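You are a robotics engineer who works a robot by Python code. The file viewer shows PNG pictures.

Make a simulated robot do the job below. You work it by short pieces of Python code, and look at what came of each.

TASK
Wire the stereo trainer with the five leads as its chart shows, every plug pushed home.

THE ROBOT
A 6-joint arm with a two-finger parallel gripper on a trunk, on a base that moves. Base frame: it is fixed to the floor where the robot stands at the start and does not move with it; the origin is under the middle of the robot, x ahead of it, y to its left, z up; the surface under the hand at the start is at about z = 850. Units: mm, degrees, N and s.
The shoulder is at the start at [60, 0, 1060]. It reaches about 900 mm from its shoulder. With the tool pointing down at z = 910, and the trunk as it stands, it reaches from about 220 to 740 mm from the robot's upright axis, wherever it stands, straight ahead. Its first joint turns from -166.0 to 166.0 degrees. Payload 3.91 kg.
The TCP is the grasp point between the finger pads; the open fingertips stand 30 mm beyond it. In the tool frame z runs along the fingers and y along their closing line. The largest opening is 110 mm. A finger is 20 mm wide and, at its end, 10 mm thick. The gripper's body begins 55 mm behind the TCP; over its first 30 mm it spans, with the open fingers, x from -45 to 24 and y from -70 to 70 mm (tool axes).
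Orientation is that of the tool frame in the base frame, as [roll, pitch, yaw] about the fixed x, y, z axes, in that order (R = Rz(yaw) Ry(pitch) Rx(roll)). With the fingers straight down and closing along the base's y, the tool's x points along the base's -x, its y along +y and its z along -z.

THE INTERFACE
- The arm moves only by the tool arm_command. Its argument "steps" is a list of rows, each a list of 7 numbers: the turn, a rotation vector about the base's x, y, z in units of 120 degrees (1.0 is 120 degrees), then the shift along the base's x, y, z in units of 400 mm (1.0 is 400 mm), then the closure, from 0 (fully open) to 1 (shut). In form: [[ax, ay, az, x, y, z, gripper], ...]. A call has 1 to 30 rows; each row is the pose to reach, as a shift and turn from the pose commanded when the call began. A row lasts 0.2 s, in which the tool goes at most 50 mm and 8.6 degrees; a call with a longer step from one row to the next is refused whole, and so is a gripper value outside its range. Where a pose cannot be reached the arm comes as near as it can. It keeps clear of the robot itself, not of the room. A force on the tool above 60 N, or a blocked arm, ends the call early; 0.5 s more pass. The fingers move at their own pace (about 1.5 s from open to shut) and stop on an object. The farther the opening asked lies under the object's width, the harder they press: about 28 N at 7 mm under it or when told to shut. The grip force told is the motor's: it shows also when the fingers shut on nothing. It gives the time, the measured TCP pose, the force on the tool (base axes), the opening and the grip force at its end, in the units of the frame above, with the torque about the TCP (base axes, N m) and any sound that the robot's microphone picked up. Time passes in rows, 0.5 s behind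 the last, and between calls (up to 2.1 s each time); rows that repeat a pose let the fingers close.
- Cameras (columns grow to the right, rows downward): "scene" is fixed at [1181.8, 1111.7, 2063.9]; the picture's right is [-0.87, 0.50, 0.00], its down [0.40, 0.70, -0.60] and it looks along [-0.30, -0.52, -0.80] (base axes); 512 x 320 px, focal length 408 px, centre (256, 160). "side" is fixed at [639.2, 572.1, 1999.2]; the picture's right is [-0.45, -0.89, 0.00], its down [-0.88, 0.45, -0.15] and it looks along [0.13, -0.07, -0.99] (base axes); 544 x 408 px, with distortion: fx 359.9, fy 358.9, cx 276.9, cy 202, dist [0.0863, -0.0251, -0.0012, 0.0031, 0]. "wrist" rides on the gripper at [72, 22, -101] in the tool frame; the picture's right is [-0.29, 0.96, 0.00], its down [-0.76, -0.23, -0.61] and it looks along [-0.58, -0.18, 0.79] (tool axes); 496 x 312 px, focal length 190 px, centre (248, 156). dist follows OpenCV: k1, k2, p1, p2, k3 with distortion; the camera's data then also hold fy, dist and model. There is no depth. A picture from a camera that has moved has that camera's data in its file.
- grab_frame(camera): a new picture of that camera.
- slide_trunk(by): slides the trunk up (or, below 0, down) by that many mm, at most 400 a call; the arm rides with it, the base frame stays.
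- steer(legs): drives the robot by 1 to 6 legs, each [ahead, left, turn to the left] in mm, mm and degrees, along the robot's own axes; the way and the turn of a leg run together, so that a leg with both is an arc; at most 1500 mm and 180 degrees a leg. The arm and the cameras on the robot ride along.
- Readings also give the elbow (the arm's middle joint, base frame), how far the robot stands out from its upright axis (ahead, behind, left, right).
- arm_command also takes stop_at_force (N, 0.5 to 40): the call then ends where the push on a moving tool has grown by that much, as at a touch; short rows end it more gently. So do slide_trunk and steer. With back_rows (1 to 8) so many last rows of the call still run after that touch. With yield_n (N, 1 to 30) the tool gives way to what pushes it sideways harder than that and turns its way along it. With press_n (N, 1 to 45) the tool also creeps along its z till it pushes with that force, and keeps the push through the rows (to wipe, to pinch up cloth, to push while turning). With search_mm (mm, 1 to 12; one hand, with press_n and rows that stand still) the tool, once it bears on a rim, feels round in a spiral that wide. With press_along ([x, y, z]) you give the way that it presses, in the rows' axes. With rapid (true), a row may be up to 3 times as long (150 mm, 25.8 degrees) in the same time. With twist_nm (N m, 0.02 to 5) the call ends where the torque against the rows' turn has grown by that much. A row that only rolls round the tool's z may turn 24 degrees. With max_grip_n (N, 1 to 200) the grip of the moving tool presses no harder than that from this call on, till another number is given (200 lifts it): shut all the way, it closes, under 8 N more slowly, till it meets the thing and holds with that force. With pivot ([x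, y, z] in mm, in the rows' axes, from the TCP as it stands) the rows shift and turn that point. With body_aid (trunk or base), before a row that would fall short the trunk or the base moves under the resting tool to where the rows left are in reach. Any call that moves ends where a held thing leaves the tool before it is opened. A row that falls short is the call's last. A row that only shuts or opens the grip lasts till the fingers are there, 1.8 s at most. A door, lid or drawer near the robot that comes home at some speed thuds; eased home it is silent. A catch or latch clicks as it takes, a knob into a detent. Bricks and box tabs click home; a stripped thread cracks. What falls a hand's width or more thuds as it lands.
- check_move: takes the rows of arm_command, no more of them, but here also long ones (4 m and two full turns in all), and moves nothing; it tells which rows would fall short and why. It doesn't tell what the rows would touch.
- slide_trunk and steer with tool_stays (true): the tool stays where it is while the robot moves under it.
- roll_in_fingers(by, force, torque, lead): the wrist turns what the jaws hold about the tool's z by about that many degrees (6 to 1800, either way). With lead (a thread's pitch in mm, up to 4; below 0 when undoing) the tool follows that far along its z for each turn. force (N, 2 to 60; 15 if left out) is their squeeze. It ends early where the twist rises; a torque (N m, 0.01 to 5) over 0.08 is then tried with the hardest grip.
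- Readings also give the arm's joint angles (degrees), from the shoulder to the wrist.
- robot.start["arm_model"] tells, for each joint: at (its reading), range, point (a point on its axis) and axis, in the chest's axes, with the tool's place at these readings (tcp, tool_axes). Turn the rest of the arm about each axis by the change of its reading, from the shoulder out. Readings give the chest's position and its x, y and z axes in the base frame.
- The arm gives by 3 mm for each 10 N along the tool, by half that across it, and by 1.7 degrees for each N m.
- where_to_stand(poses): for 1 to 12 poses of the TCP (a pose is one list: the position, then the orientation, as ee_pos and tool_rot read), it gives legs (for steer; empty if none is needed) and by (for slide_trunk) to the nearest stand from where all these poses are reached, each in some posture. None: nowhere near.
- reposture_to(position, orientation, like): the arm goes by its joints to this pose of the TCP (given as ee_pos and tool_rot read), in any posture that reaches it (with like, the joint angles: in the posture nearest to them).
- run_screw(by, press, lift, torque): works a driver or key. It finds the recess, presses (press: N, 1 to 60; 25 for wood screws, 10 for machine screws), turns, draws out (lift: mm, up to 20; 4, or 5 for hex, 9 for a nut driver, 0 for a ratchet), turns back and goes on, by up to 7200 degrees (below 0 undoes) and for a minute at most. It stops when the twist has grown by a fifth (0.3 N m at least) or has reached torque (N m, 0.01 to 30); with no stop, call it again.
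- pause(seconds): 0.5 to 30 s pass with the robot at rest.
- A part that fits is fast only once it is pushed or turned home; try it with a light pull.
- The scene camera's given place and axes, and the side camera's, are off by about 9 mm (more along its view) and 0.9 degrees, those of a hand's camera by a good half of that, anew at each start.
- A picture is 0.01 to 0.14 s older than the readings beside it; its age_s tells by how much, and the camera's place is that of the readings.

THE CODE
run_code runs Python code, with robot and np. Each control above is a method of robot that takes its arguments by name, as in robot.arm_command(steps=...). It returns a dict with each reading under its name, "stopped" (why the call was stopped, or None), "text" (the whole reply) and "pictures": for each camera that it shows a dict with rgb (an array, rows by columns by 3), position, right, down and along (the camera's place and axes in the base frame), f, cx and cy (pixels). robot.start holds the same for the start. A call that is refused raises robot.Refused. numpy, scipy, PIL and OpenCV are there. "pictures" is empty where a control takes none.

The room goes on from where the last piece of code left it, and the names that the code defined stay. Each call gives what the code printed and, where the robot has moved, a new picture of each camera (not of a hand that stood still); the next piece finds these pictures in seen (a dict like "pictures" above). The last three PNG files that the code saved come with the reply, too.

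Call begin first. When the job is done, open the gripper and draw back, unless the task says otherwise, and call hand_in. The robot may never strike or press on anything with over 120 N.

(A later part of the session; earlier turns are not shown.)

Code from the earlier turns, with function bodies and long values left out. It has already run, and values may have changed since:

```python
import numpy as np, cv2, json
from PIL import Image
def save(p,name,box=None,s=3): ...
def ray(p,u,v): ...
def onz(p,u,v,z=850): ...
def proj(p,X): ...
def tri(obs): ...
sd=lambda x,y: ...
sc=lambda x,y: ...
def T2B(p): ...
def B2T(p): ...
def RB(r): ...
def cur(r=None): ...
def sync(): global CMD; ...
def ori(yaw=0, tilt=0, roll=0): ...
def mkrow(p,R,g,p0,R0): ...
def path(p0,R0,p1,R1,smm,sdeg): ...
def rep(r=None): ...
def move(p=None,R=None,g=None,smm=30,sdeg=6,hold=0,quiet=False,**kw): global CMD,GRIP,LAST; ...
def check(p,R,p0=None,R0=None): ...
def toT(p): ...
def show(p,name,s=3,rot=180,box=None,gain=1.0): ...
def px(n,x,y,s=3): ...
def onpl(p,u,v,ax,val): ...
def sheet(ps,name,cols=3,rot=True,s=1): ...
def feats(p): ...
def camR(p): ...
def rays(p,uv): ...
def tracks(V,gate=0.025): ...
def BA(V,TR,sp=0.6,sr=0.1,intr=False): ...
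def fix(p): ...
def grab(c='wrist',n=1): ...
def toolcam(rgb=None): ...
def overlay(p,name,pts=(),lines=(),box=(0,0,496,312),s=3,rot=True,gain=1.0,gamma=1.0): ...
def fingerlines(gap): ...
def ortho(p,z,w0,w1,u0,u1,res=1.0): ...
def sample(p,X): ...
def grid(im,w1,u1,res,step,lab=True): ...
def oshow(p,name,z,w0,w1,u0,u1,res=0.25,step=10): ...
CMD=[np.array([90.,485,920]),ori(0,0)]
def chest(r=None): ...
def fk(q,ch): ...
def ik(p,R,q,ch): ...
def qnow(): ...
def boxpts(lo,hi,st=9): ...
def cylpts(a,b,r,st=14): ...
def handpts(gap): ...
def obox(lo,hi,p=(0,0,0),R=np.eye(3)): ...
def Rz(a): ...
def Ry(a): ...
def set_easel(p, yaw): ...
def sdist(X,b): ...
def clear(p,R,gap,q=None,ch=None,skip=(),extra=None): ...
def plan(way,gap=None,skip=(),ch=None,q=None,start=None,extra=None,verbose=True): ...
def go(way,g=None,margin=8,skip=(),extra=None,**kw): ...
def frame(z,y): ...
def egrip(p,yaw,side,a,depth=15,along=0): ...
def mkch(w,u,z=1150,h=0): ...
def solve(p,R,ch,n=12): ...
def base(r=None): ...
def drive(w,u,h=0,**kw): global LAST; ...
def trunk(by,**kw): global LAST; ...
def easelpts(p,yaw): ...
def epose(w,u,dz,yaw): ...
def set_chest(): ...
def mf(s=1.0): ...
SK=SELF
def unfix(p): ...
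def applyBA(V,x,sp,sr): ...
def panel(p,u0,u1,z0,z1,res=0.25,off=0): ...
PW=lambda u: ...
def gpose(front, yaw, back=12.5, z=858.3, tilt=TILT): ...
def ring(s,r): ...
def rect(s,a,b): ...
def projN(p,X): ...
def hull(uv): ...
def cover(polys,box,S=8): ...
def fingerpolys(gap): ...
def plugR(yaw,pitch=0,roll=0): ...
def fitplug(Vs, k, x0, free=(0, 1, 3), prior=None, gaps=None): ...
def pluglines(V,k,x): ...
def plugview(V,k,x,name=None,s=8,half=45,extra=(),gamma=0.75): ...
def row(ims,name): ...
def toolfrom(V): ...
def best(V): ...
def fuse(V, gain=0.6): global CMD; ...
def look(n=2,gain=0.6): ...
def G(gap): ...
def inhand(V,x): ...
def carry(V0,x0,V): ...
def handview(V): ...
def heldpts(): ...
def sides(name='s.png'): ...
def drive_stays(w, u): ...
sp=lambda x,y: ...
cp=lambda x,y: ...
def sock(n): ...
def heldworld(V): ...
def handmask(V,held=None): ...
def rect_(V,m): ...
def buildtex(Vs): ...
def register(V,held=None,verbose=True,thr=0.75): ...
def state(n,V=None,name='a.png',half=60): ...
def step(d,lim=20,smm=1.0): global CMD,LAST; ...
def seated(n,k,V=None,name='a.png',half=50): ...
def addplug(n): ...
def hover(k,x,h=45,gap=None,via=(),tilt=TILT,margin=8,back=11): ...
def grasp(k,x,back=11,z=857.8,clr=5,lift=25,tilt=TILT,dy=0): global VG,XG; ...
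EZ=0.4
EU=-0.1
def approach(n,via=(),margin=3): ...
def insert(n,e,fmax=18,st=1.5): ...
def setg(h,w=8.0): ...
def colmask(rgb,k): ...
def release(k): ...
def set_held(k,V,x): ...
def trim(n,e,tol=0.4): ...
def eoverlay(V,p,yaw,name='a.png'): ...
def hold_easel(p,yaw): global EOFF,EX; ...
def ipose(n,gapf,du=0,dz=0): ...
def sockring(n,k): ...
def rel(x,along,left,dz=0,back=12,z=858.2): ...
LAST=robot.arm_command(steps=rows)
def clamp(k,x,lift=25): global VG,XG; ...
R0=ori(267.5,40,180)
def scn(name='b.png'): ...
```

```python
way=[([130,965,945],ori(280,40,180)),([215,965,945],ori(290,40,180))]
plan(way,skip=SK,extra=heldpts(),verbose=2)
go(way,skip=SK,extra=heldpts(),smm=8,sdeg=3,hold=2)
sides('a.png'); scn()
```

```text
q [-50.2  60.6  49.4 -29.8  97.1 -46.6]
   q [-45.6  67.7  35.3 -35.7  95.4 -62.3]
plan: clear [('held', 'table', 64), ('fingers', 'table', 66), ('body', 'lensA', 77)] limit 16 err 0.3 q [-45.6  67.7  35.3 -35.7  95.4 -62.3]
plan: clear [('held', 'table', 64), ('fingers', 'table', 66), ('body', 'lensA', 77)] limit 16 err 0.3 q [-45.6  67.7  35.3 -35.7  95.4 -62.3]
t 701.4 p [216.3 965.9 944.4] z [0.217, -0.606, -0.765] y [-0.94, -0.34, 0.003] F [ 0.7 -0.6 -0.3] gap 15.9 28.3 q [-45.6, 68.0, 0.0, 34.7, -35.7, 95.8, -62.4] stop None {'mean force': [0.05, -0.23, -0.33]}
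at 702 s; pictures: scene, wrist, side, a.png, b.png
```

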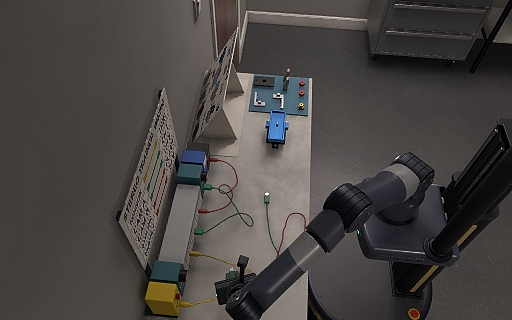

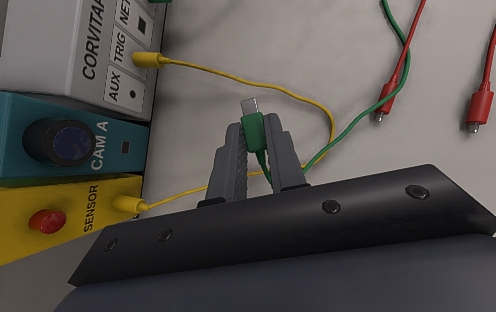

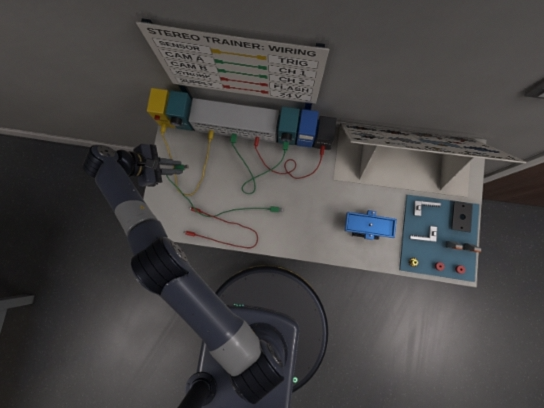

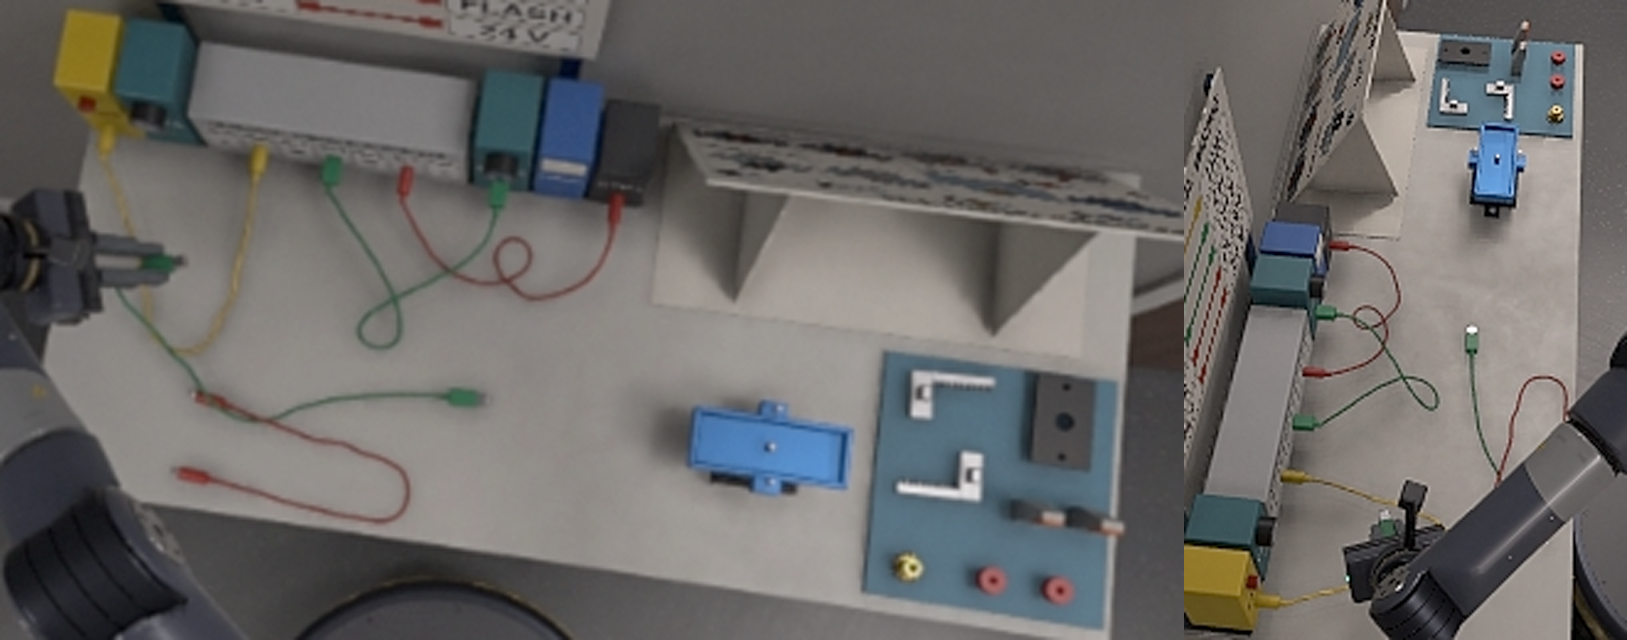

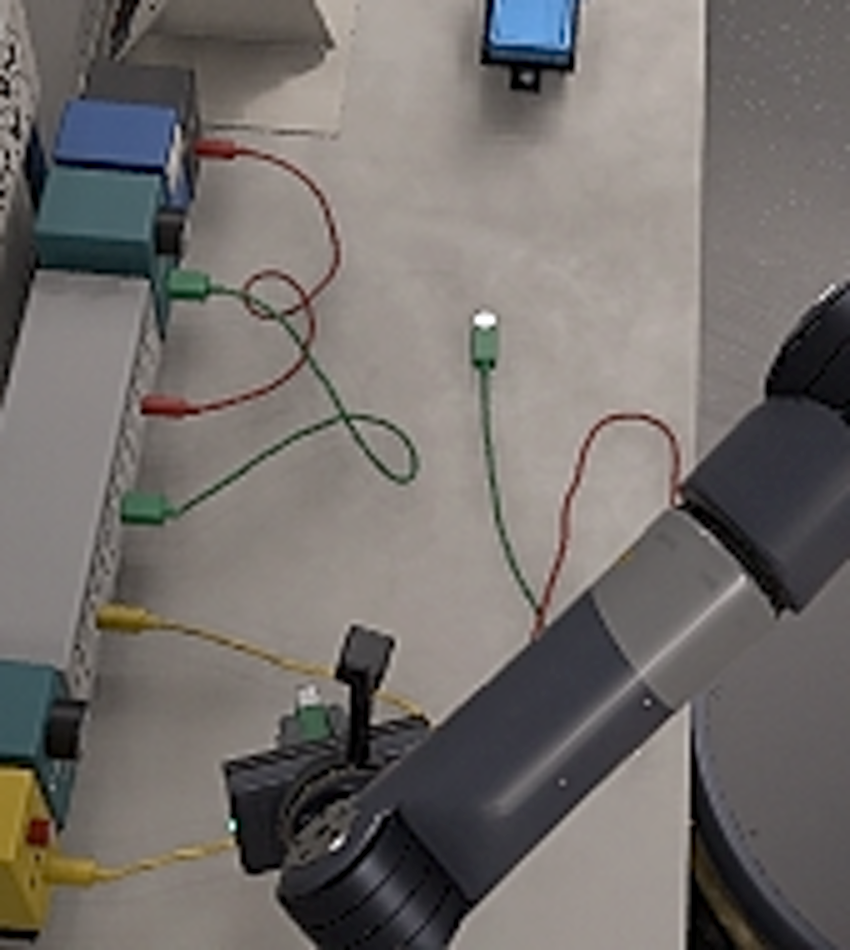

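```python
e=approach('CH1',via=[([225,900,965],ori(315,40,180)),([245,800,965],ori(355,40,180))]); print(e)
scn()
```

```text
plan: clear [('held', 'ctrl', 7), ('fingers', 'pCH2', 11), ('fingers', 'pV24', 11)] limit 25 err 0.3 q [ -17.1   47.3   82.3  -43.4   15.8 -124.5]
t 709.5 p [315.4 769.7 915. ] z [0.644, -0.004, -0.765] y [-0.007, -1.0, 0.0] F [ 0.2  0.8 -1. ] gap 15.9 27.9 q [-17.2, 47.6, 0.0, 82.1, -44.5, 16.0, -123.2] stop None {'mean force': [-0.07, 0.0, 0.0]}
  off [ 2.2 -0.1  0.4] [-0.04, -0.06, -0.07]
  reg n 15 px 0.06 shift [0.26, -0.59, 1.09] rot [-0.01, -0.09, -0.1] sd [0.18, 0.13, 0.12]
  tip-socket [-5.46, 0.17, 0.76] front gap 17.46 ang [-0.17, 0.16, -0.04]
  off [-0.8 -0.5 -0.2] [-0.07, -0.08, -0.1]
  reg n 16 px 0.07 shift [1.13, -0.22, 1.74] rot [0.02, -0.08, -0.09] sd [0.17, 0.13, 0.11]
  tip-socket [-3.8, -0.24, 0.67] front gap 15.8 ang [-0.19, 0.16, -0.04]
[-3.8 -0.2  0.7]
at 710 s; pictures: scene, wrist, side, a.png, b.png
```

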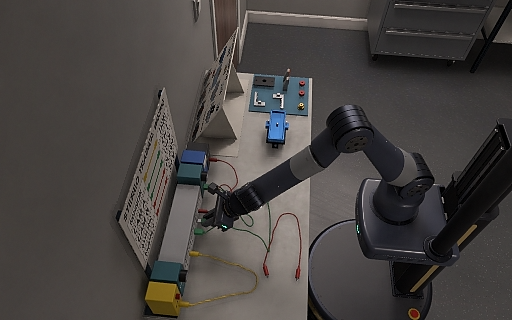

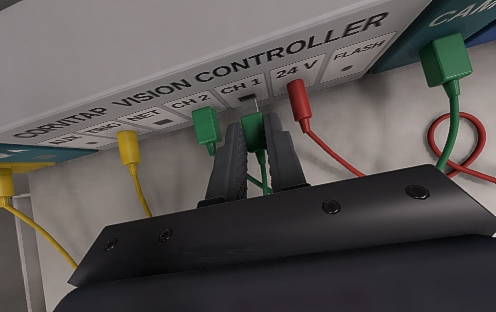

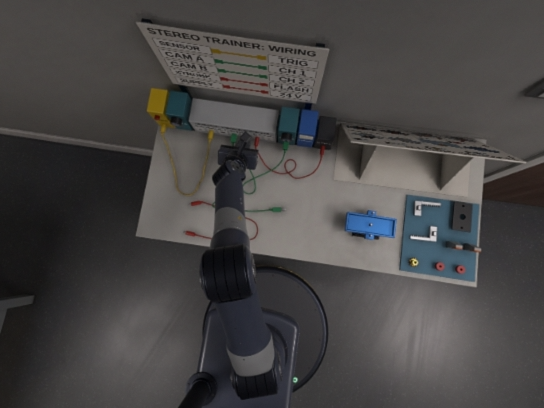

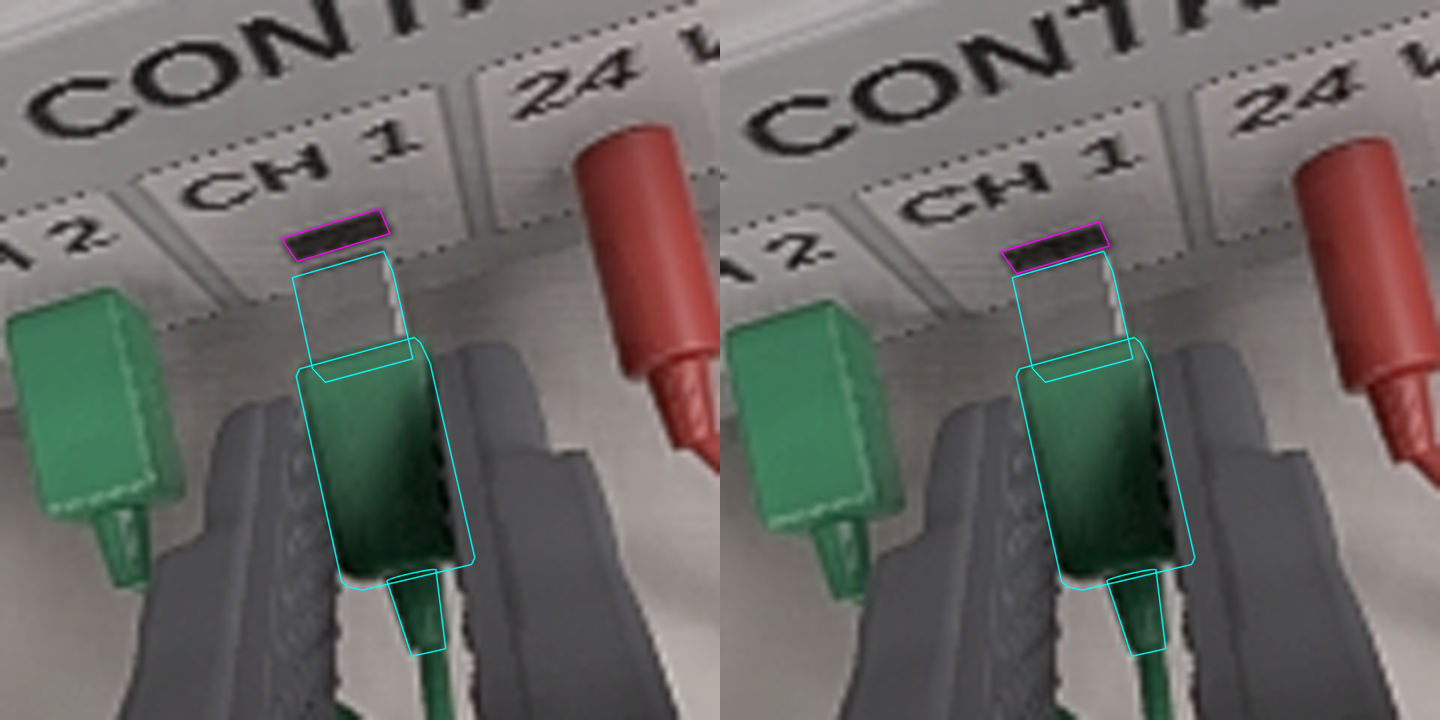

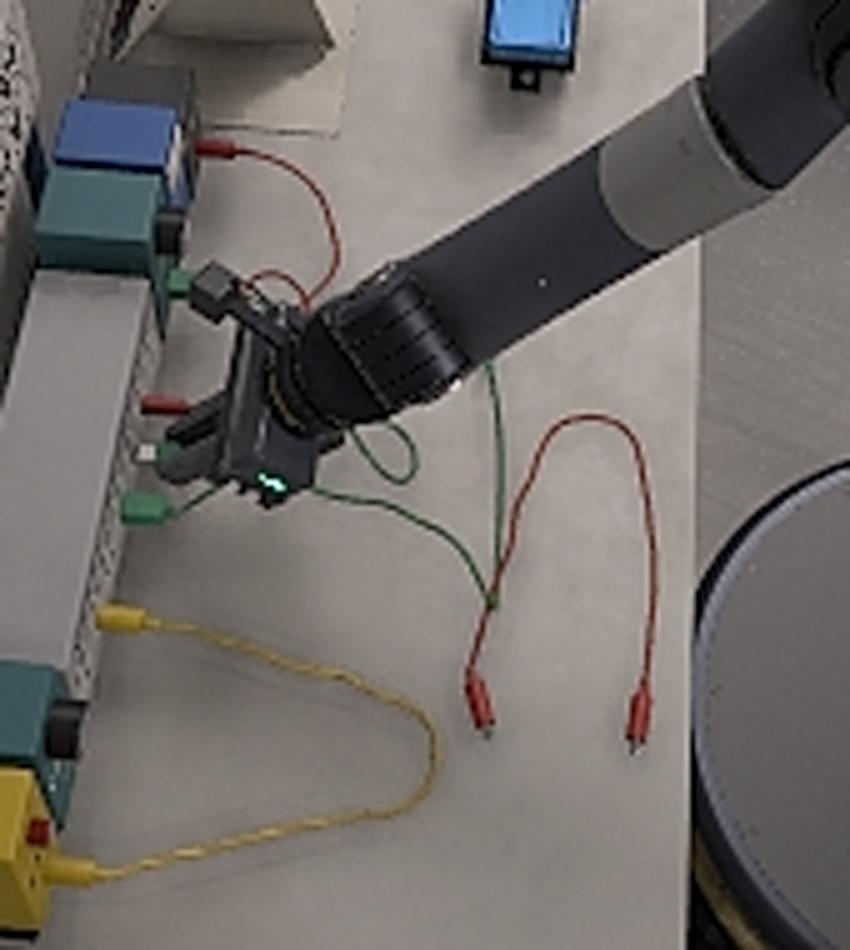

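```python
print(EU,EZ)
e=trim('CH1',e)
snap,e2=insert('CH1',e,fmax=20)
if snap:
    release('g'); addplug('CH1'); seated('CH1','g',None,'b.png'); sides('c.png')
```

```text
-0.1 0.4
  p [320.7 768.8 913.7] F [-0.3  0.  -0.2] T [-0.0, -0.03, -0.01]  []
  p [321.  769.5 914.5] F [-1.4  0.8 -0.1] T [0.01, 0.09, 0.04]  []
  p [321.3 770.5 914. ] F [-2.6  1.2 -0. ] T [0.0, 0.1, 0.07]  []
  p [323.6 769.5 915.5] F [-4.5  1.5  0.3] T [0.03, 0.1, 0.04]  []
  p [326.4 769.2 913.1] F [-3.1  0.4 -0.2] T [0.04, 0.1, 0.02]  []
  p [327.1 770.4 915. ] F [-5.4  0.4  0.1] T [-0.01, 0.12, 0.01]  []
  p [327.3 770.4 915. ] F [-6.7  0.5 -0.1] T [-0.02, 0.2, 0.02]  []
  p [326.7 770.6 914.3] F [-8.2  0.1 -0.2] T [0.01, 0.21, 0.07]  []
  p [328.4 769.5 914.9] F [-10.5   0.2   1.9] T [0.0, 0.17, 0.01]  []
  p [328.6 769.6 914.9] F [-11.6   0.    1.9] T [0.01, 0.18, -0.05]  []
  p [333.  771.8 914.3] F [-8.8  0.1 -0.1] T [-0.02, 0.28, 0.02]  ['heard: snap']
  p [333.2 771.6 914.3] F [-12.7   1.9   1.7] T [0.03, 0.23, 0.07]  []
  p [333.2 771.7 914.4] F [-14.3   0.6   0.3] T [0.03, 0.23, 0.02]  []
  p [333.3 771.6 914.5] F [-16.4   1.3   0.6] T [0.03, 0.3, 0.04]  []
  p [333.5 771.7 914.6] F [-20.6   0.3   1.8] T [0.05, 0.3, 0.03]  []
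  snap True depth 12.6 of 12
  off [-7.3  0.2 -0. ] [-0.2, 1.07, -0.11]
  reg n 12 px 0.08 shift [-0.79, -1.41, 1.1] rot [0.02, -0.1, 0.03] sd [0.17, 0.14, 0.1]
  tip-socket [11.57, 0.25, -0.15] front gap 0.43 ang [-0.08, -0.97, -0.19]
  p [333.2 771.6 914.3] F [-5.1  0.6 -1.9] T [-0.01, 0.17, 0.0]  []
  p [333.1 771.7 914.2] F [-2.  -0.7 -3. ] T [0.0, 0.09, 0.01]  []
  off [ 0.2  1.1 -0.3] [-0.12, 0.07, -0.16]
t 735.5 p [292.4 769.5 955.5] z [0.641, -0.008, -0.767] y [-0.009, -1.0, 0.003] F [-0.5 -0.8 -0.3] gap 22.0 0.1 q [-18.0, 40.7, 0.0, 85.8, -38.7, 18.7, -128.9] stop None {}
  off [-0.1 -1.4  1.1] [-0.04, 0.01, 0.02]
  reg n 17 px 0.07 shift [0.48, -1.07, 0.85] rot [0.04, -0.11, 0.0] sd [0.26, 0.21, 0.16]
  seat CH1 gap -0.08 du -0.08 cost 10.9
at 736 s; pictures: scene, wrist, side, a.png, b.png, c.png
```

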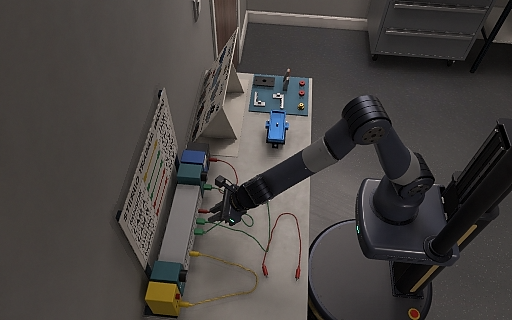

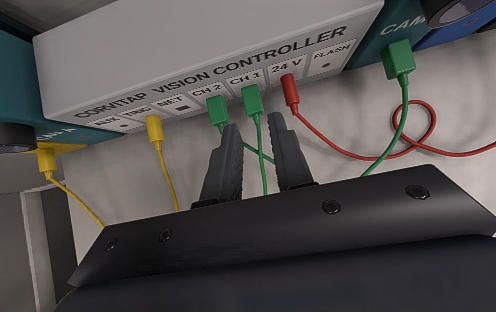

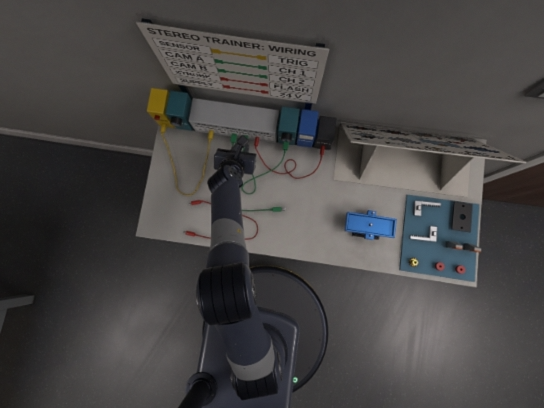

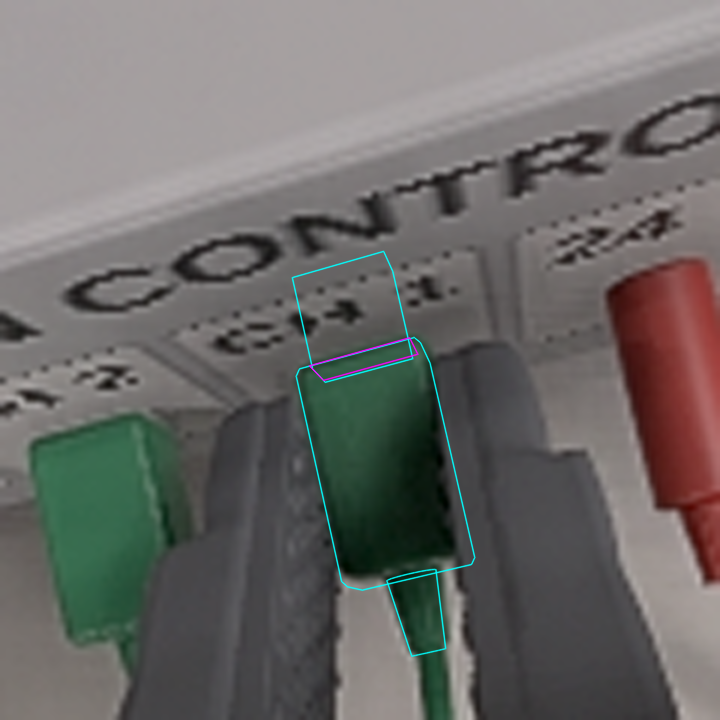

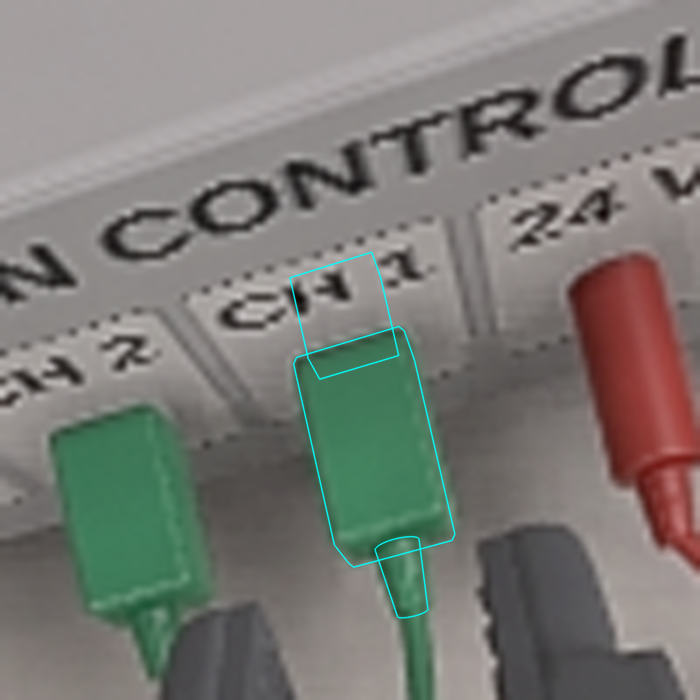

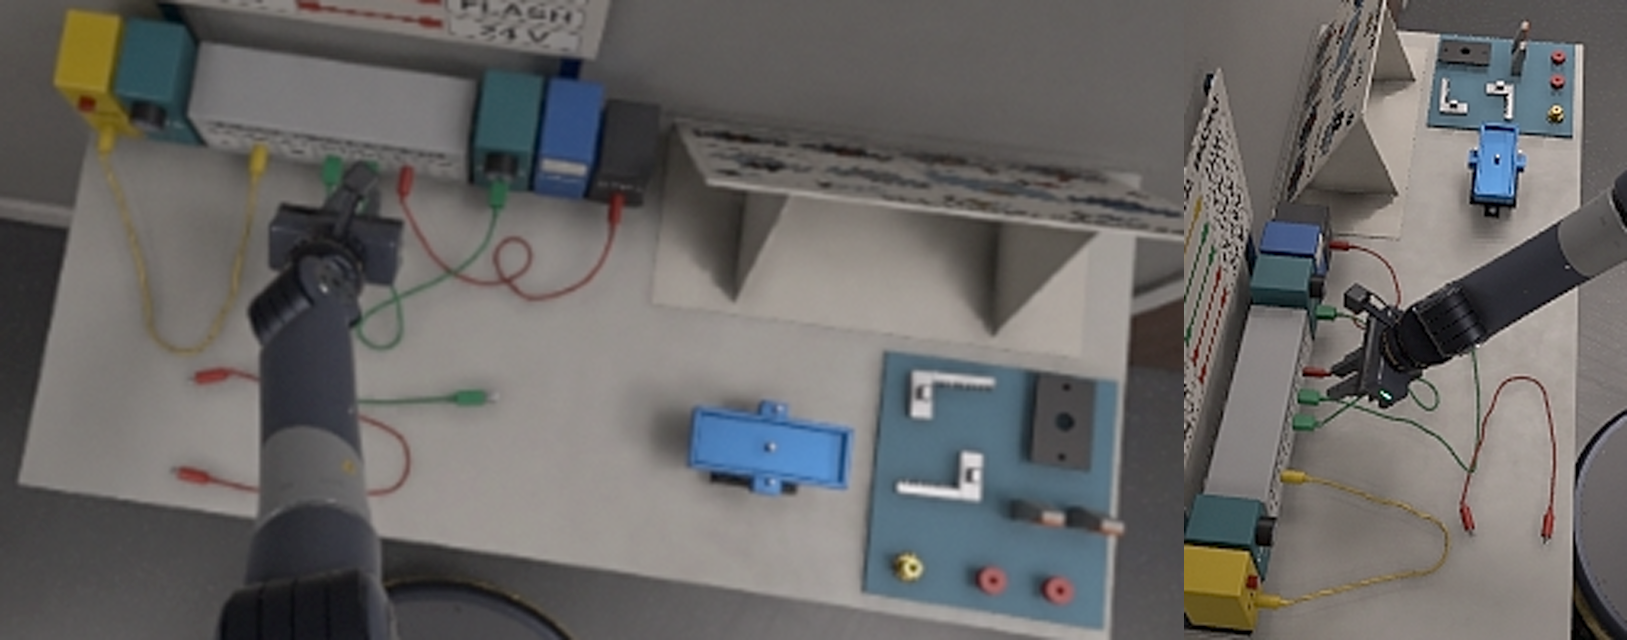

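```python
way=[([230,770,1000],ori(340,35,180)),([130,790,1000],ori(275,15,180)),([110,800,975],ori(270,10,180))]
go(way,skip=SK,smm=14,sdeg=4,hold=2)
V=look(); oshow(V,'a.png',852,0,220,580,950,0.3); sides('b.png')
```

```text
plan: clear [('fingers', 'pCH1', 45), ('fingers', 'pCH2', 45), ('fingers', 'pV24', 47)] limit 43 err 0.3 q [-27.9  31.9  87.2  -9.7  65.9 -58.1]
t 742.2 p [108.8 800.6 973.2] z [0.002, -0.174, -0.985] y [-1.0, -0.002, -0.002] F [-0.7 -0.5  0.6] gap 22.0 0.0 q [-27.9, 31.6, 0.0, 87.9, -9.8, 65.2, -58.0] stop None {'mean force': [-0.26, -0.08, -0.65]}
  off [-0.9 -0.1 -1.1] [0.05, -0.16, 0.07]
at 742 s; pictures: scene, wrist, side, a.png, b.png
```

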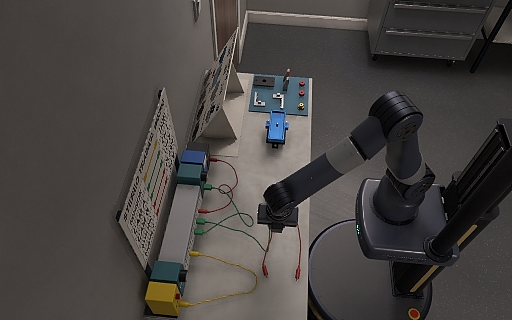

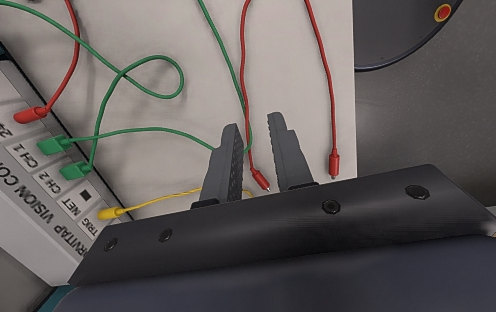

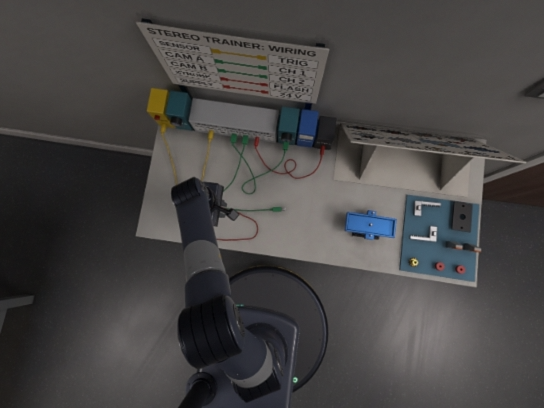

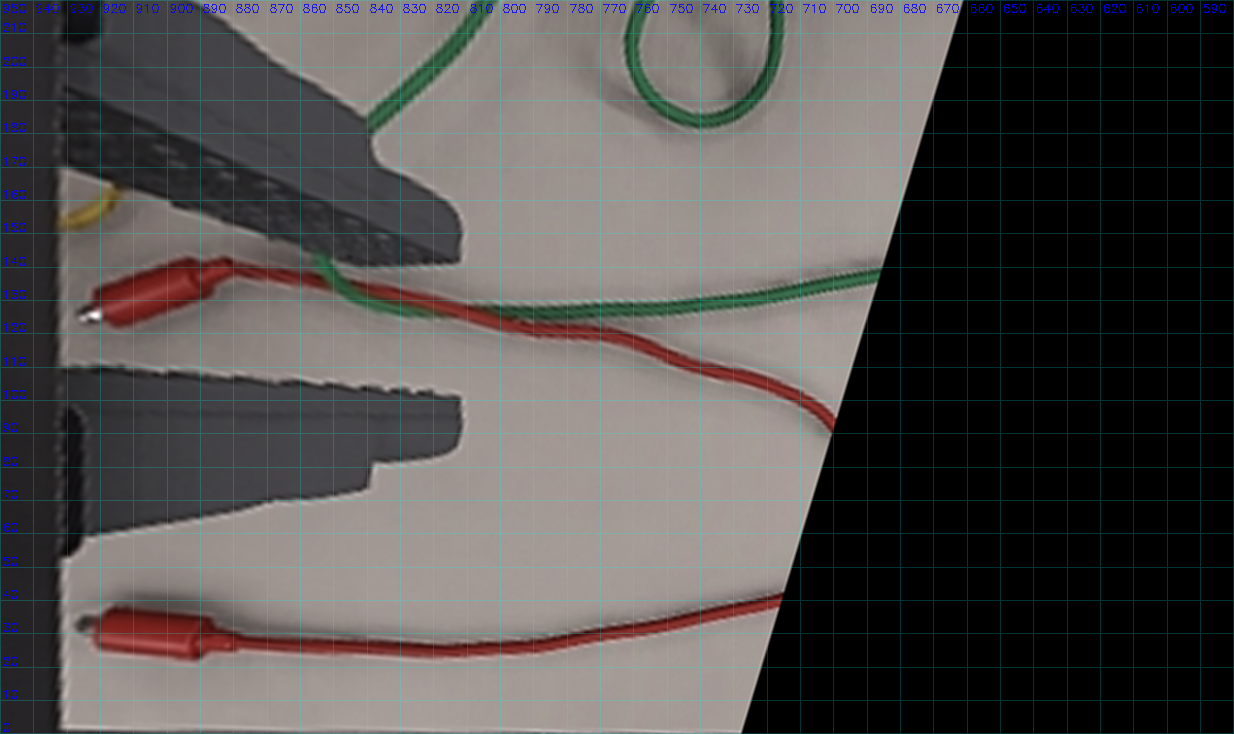

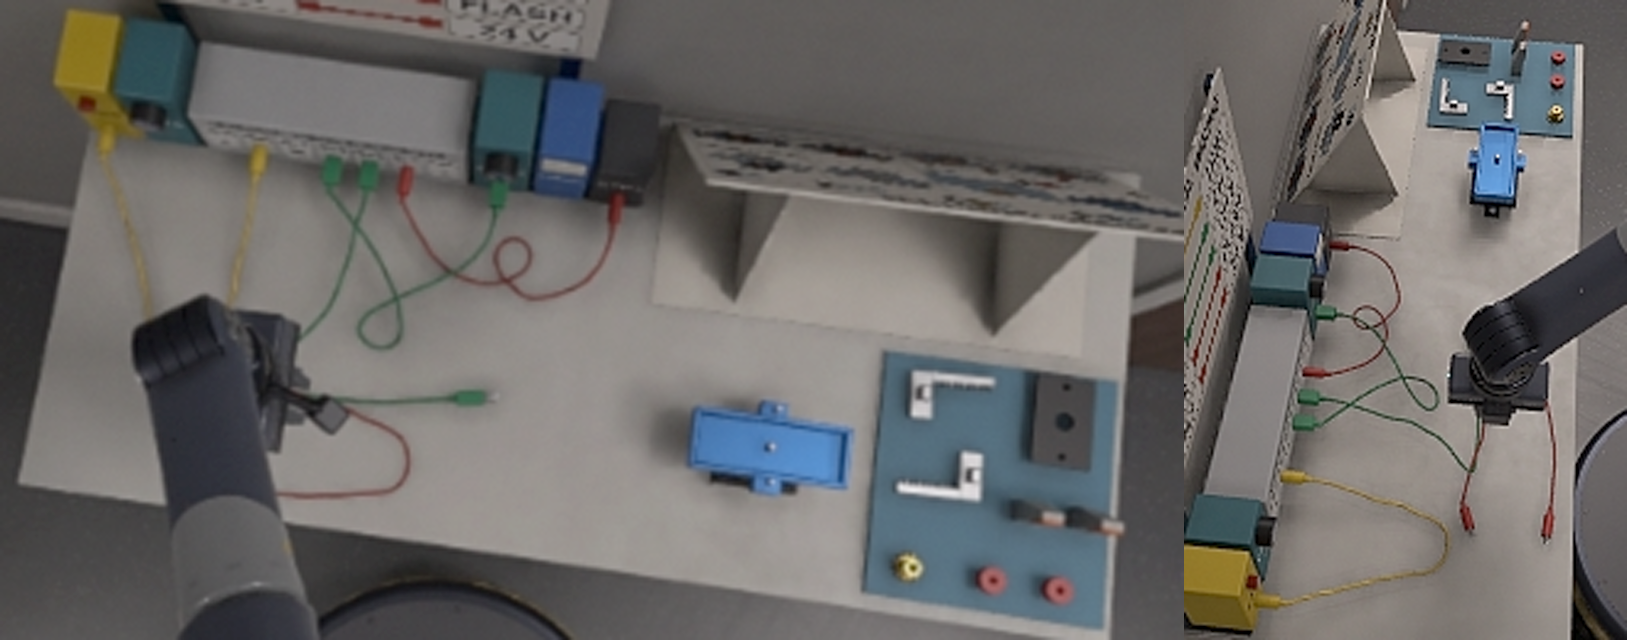

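```python
Rv=ori(254,0,180)
go([([104.5,724,900],Rv)],g=G(12),skip=SK,smm=10,sdeg=3,hold=2)
V=look(); oshow(V,'a.png',852,40,180,640,820,0.2)
P=V['pose'][0]; print(P, P+30*V['pose'][1][:,2])
```

```text
plan: clear [('fingers', 'table', 20), ('body', 'table', 105), ('cam', 'table', 135)] limit 52 err 0.2 q [-14.   34.3  99.6   0.   46.1 -60.4]
t 744.9 p [104.4 724.3 900.2] z [0.005, -0.007, -1.0] y [-0.962, 0.274, -0.007] F [ 0.7 -0.1  0.3] gap 11.7 0.0 q [-14.1, 33.9, 0.0, 100.1, -0.6, 45.8, -59.9] stop None {'mean force': [-0.06, -0.05, 0.18]}
  off [ 0.2 -0.   0.9] [-0.36, -0.33, 0.04]
[104.7 724.  900.9] [104.8 723.8 870.9]
at 745 s; pictures: scene, wrist, side, a.png
```

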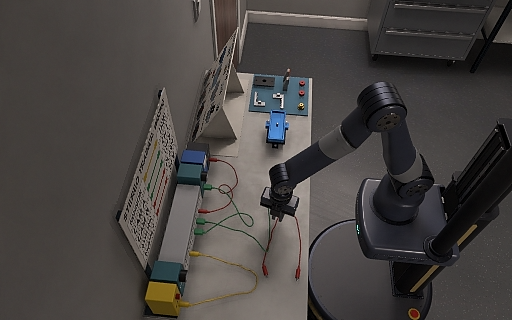

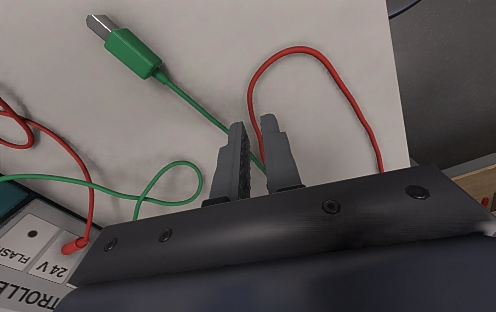

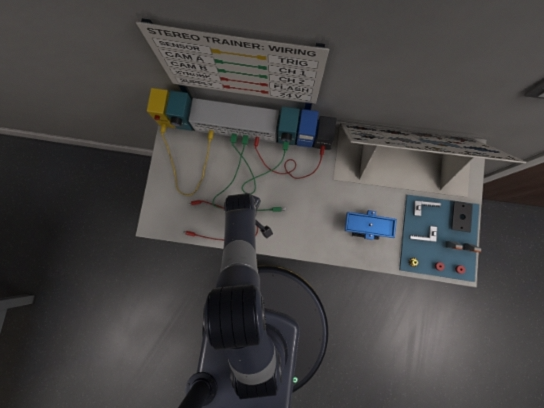

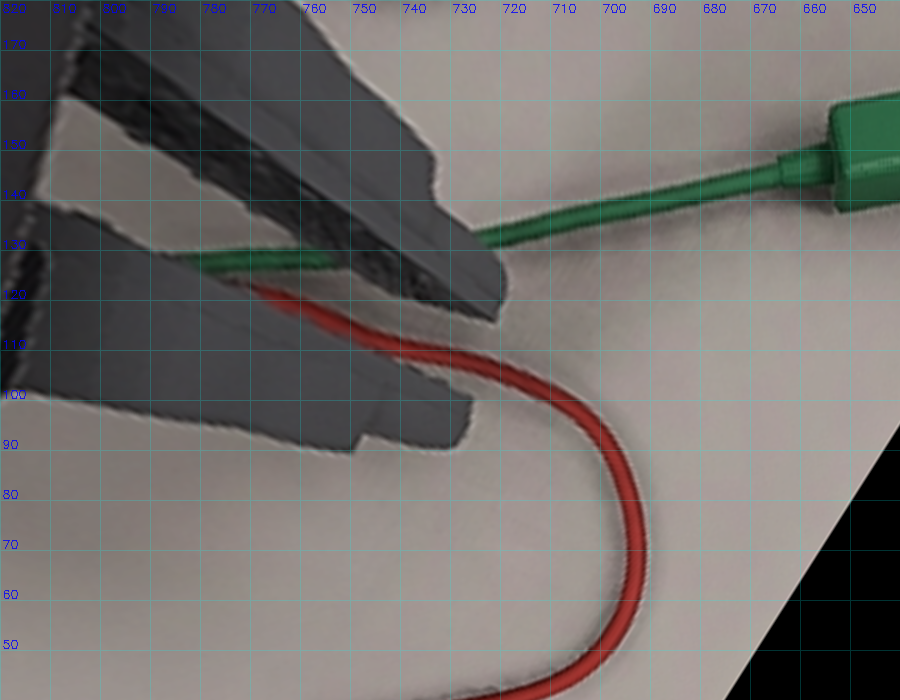

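```python
move([105.8,723.6,884],smm=4,hold=2,quiet=True)
V=look(); print(V['pose'][0])
for i in range(6):
    f=step([0,0,-1.0],lim=4)
    if LAST['stopped'] or f[2]>1.5: break
V=look(gain=0); print(V['pose'][0],CMD[0]); oshow(V,'a.png',852,60,160,660,780,0.15)
```

```text
off [-0.6 -0.8 -0.7] [0.27, 0.0, 0.02]
[105.2 722.8 883.3]
  p [104.6 721.2 883. ] F [-0.2  0.6 -0.4] T [-0.0, -0.06, 0.0]  []
  p [106.4 723.8 881.4] F [ 0.  -0.2  0.3] T [-0.01, 0.02, 0.01]  []
  p [104.4 723.5 879.9] F [ 0.3  0.3 -0.1] T [-0.04, -0.01, 0.0]  []
  p [104.4 723.3 879.9] F [0.6 1.4 3.7] T [-0.01, -0.01, 0.02] STOP []
  off [ 0.6 -0.3  0. ] [-0.06, 0.03, 0.02]
[105.  723.  879.9] [104.4 723.3 879.9]
at 750 s; pictures: scene, wrist, side, a.png
```

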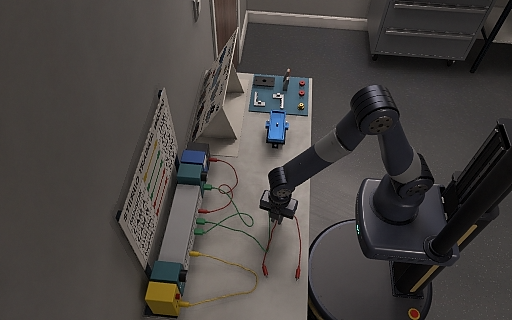

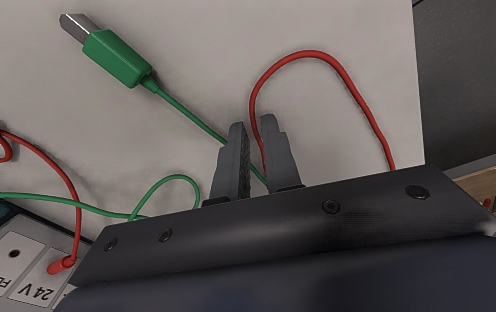

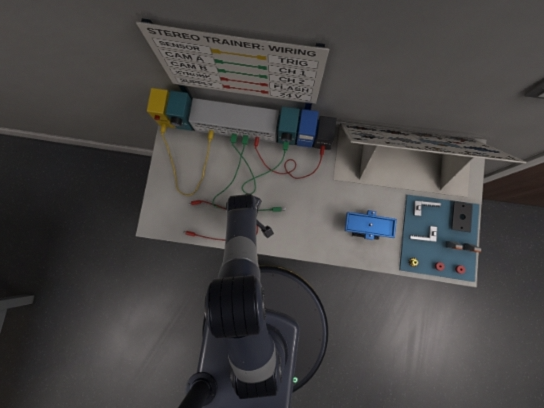

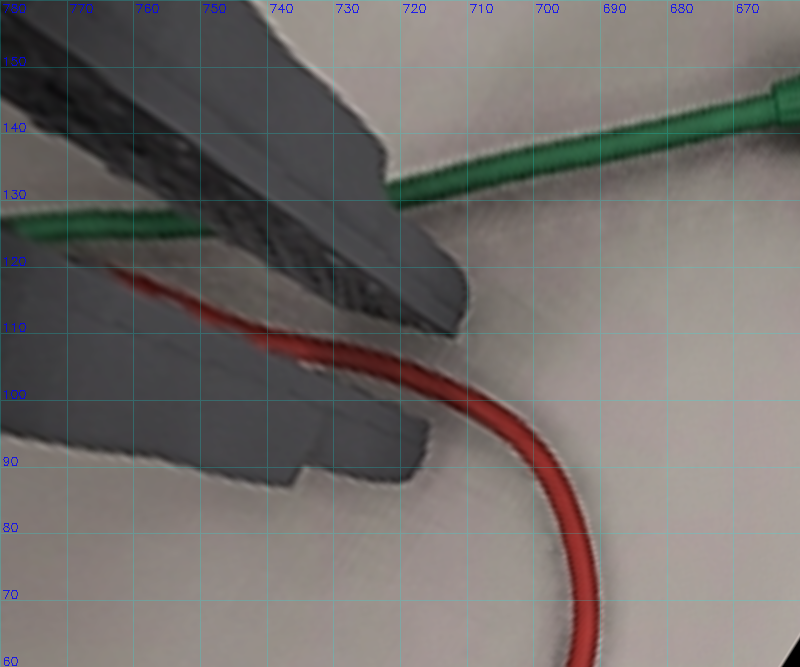

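```python
print(mf(0.5))
move(CMD[0]+[0,0,0.4],hold=2)
move(g=1.0,hold=8,max_grip_n=12)
move(CMD[0]+[0,0,12],smm=3,hold=2)
V=look(); Image.fromarray(cv2.resize(V['rgb'][40:240,130:400],None,fx=4,fy=4,interpolation=cv2.INTER_CUBIC)).save('a.png')
```

```text
(array([-0.3, -0.1,  0.2]), array([-0.,  0., -0.]))
t 751.6 p [104.6 723.6 879.9] z [0.004, 0.001, -1.0] y [-0.962, 0.274, -0.003] F [ 0.1  0.2 -0.4] gap 11.7 0.0 q [-13.8, 36.7, 0.0, 100.2, 0.0, 42.8, -60.7] stop None {'mean force': [-0.6, 0.24, -0.54]}
t 754.0 p [104.7 723.5 880. ] z [0.002, -0.0, -1.0] y [-0.962, 0.274, -0.002] F [0.6 0.  0. ] gap 3.5 10.6 q [-13.8, 36.8, 0.0, 100.2, 0.0, 42.9, -60.6] stop None {'mean force': [0.12, -0.01, 0.01]}
t 755.3 p [105.3 723.1 892.7] z [0.002, -0.0, -1.0] y [-0.962, 0.274, -0.002] F [-0.1  0.3  0. ] gap 3.5 11.0 q [-13.8, 35.1, 0.0, 100.0, 0.0, 44.8, -60.7] stop None {'mean force': [0.08, -0.38, 0.46]}
  off [ 0.5 -0.9  0.4] [-0.12, 0.04, 0.01]
at 755 s; pictures: scene, wrist, side, a.png
```

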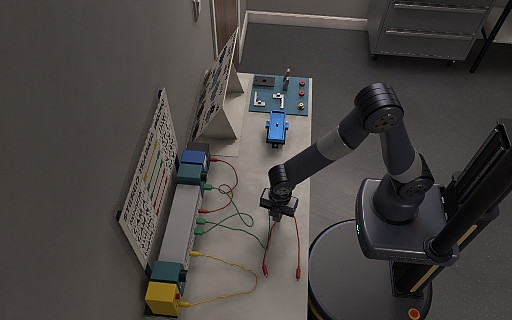

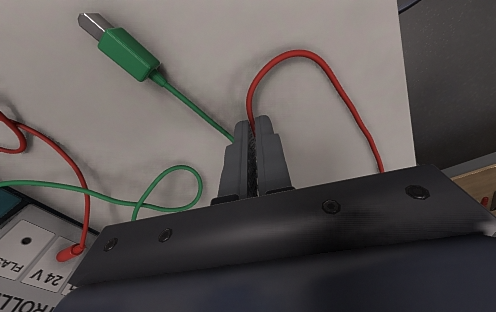

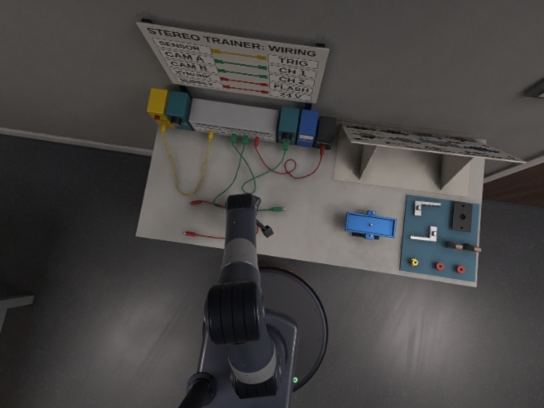

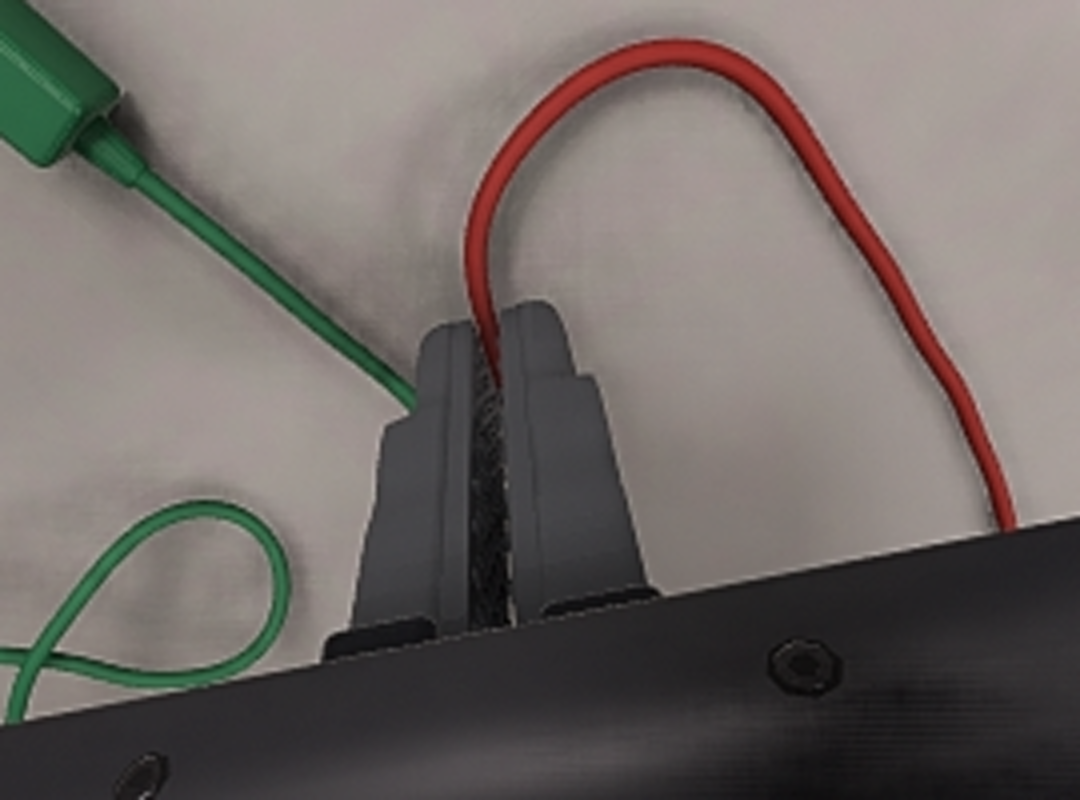

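```python
go([([95,630,892],ori(265,0,180))],skip=SK,smm=5,sdeg=2,hold=2,margin=5,stop_at_force=6)
sides('a.png'); scn()
```

```text
plan: clear [('fingers', 'table', 12), ('body', 'table', 97), ('cam', 'housing', 114)] limit 48 err 0.2 q [ -0.5  33.1 104.    0.   42.9 -84.9]
t 759.7 p [ 96.  629.4 890.1] z [0.004, 0.003, -1.0] y [-0.996, 0.092, -0.003] F [0.4 0.3 1.5] gap 3.5 11.0 q [-0.3, 33.1, 0.0, 104.1, 0.3, 42.7, -85.1] stop None {'mean force': [-0.24, 0.13, 0.3]}
at 760 s; pictures: scene, wrist, side, a.png, b.png
```

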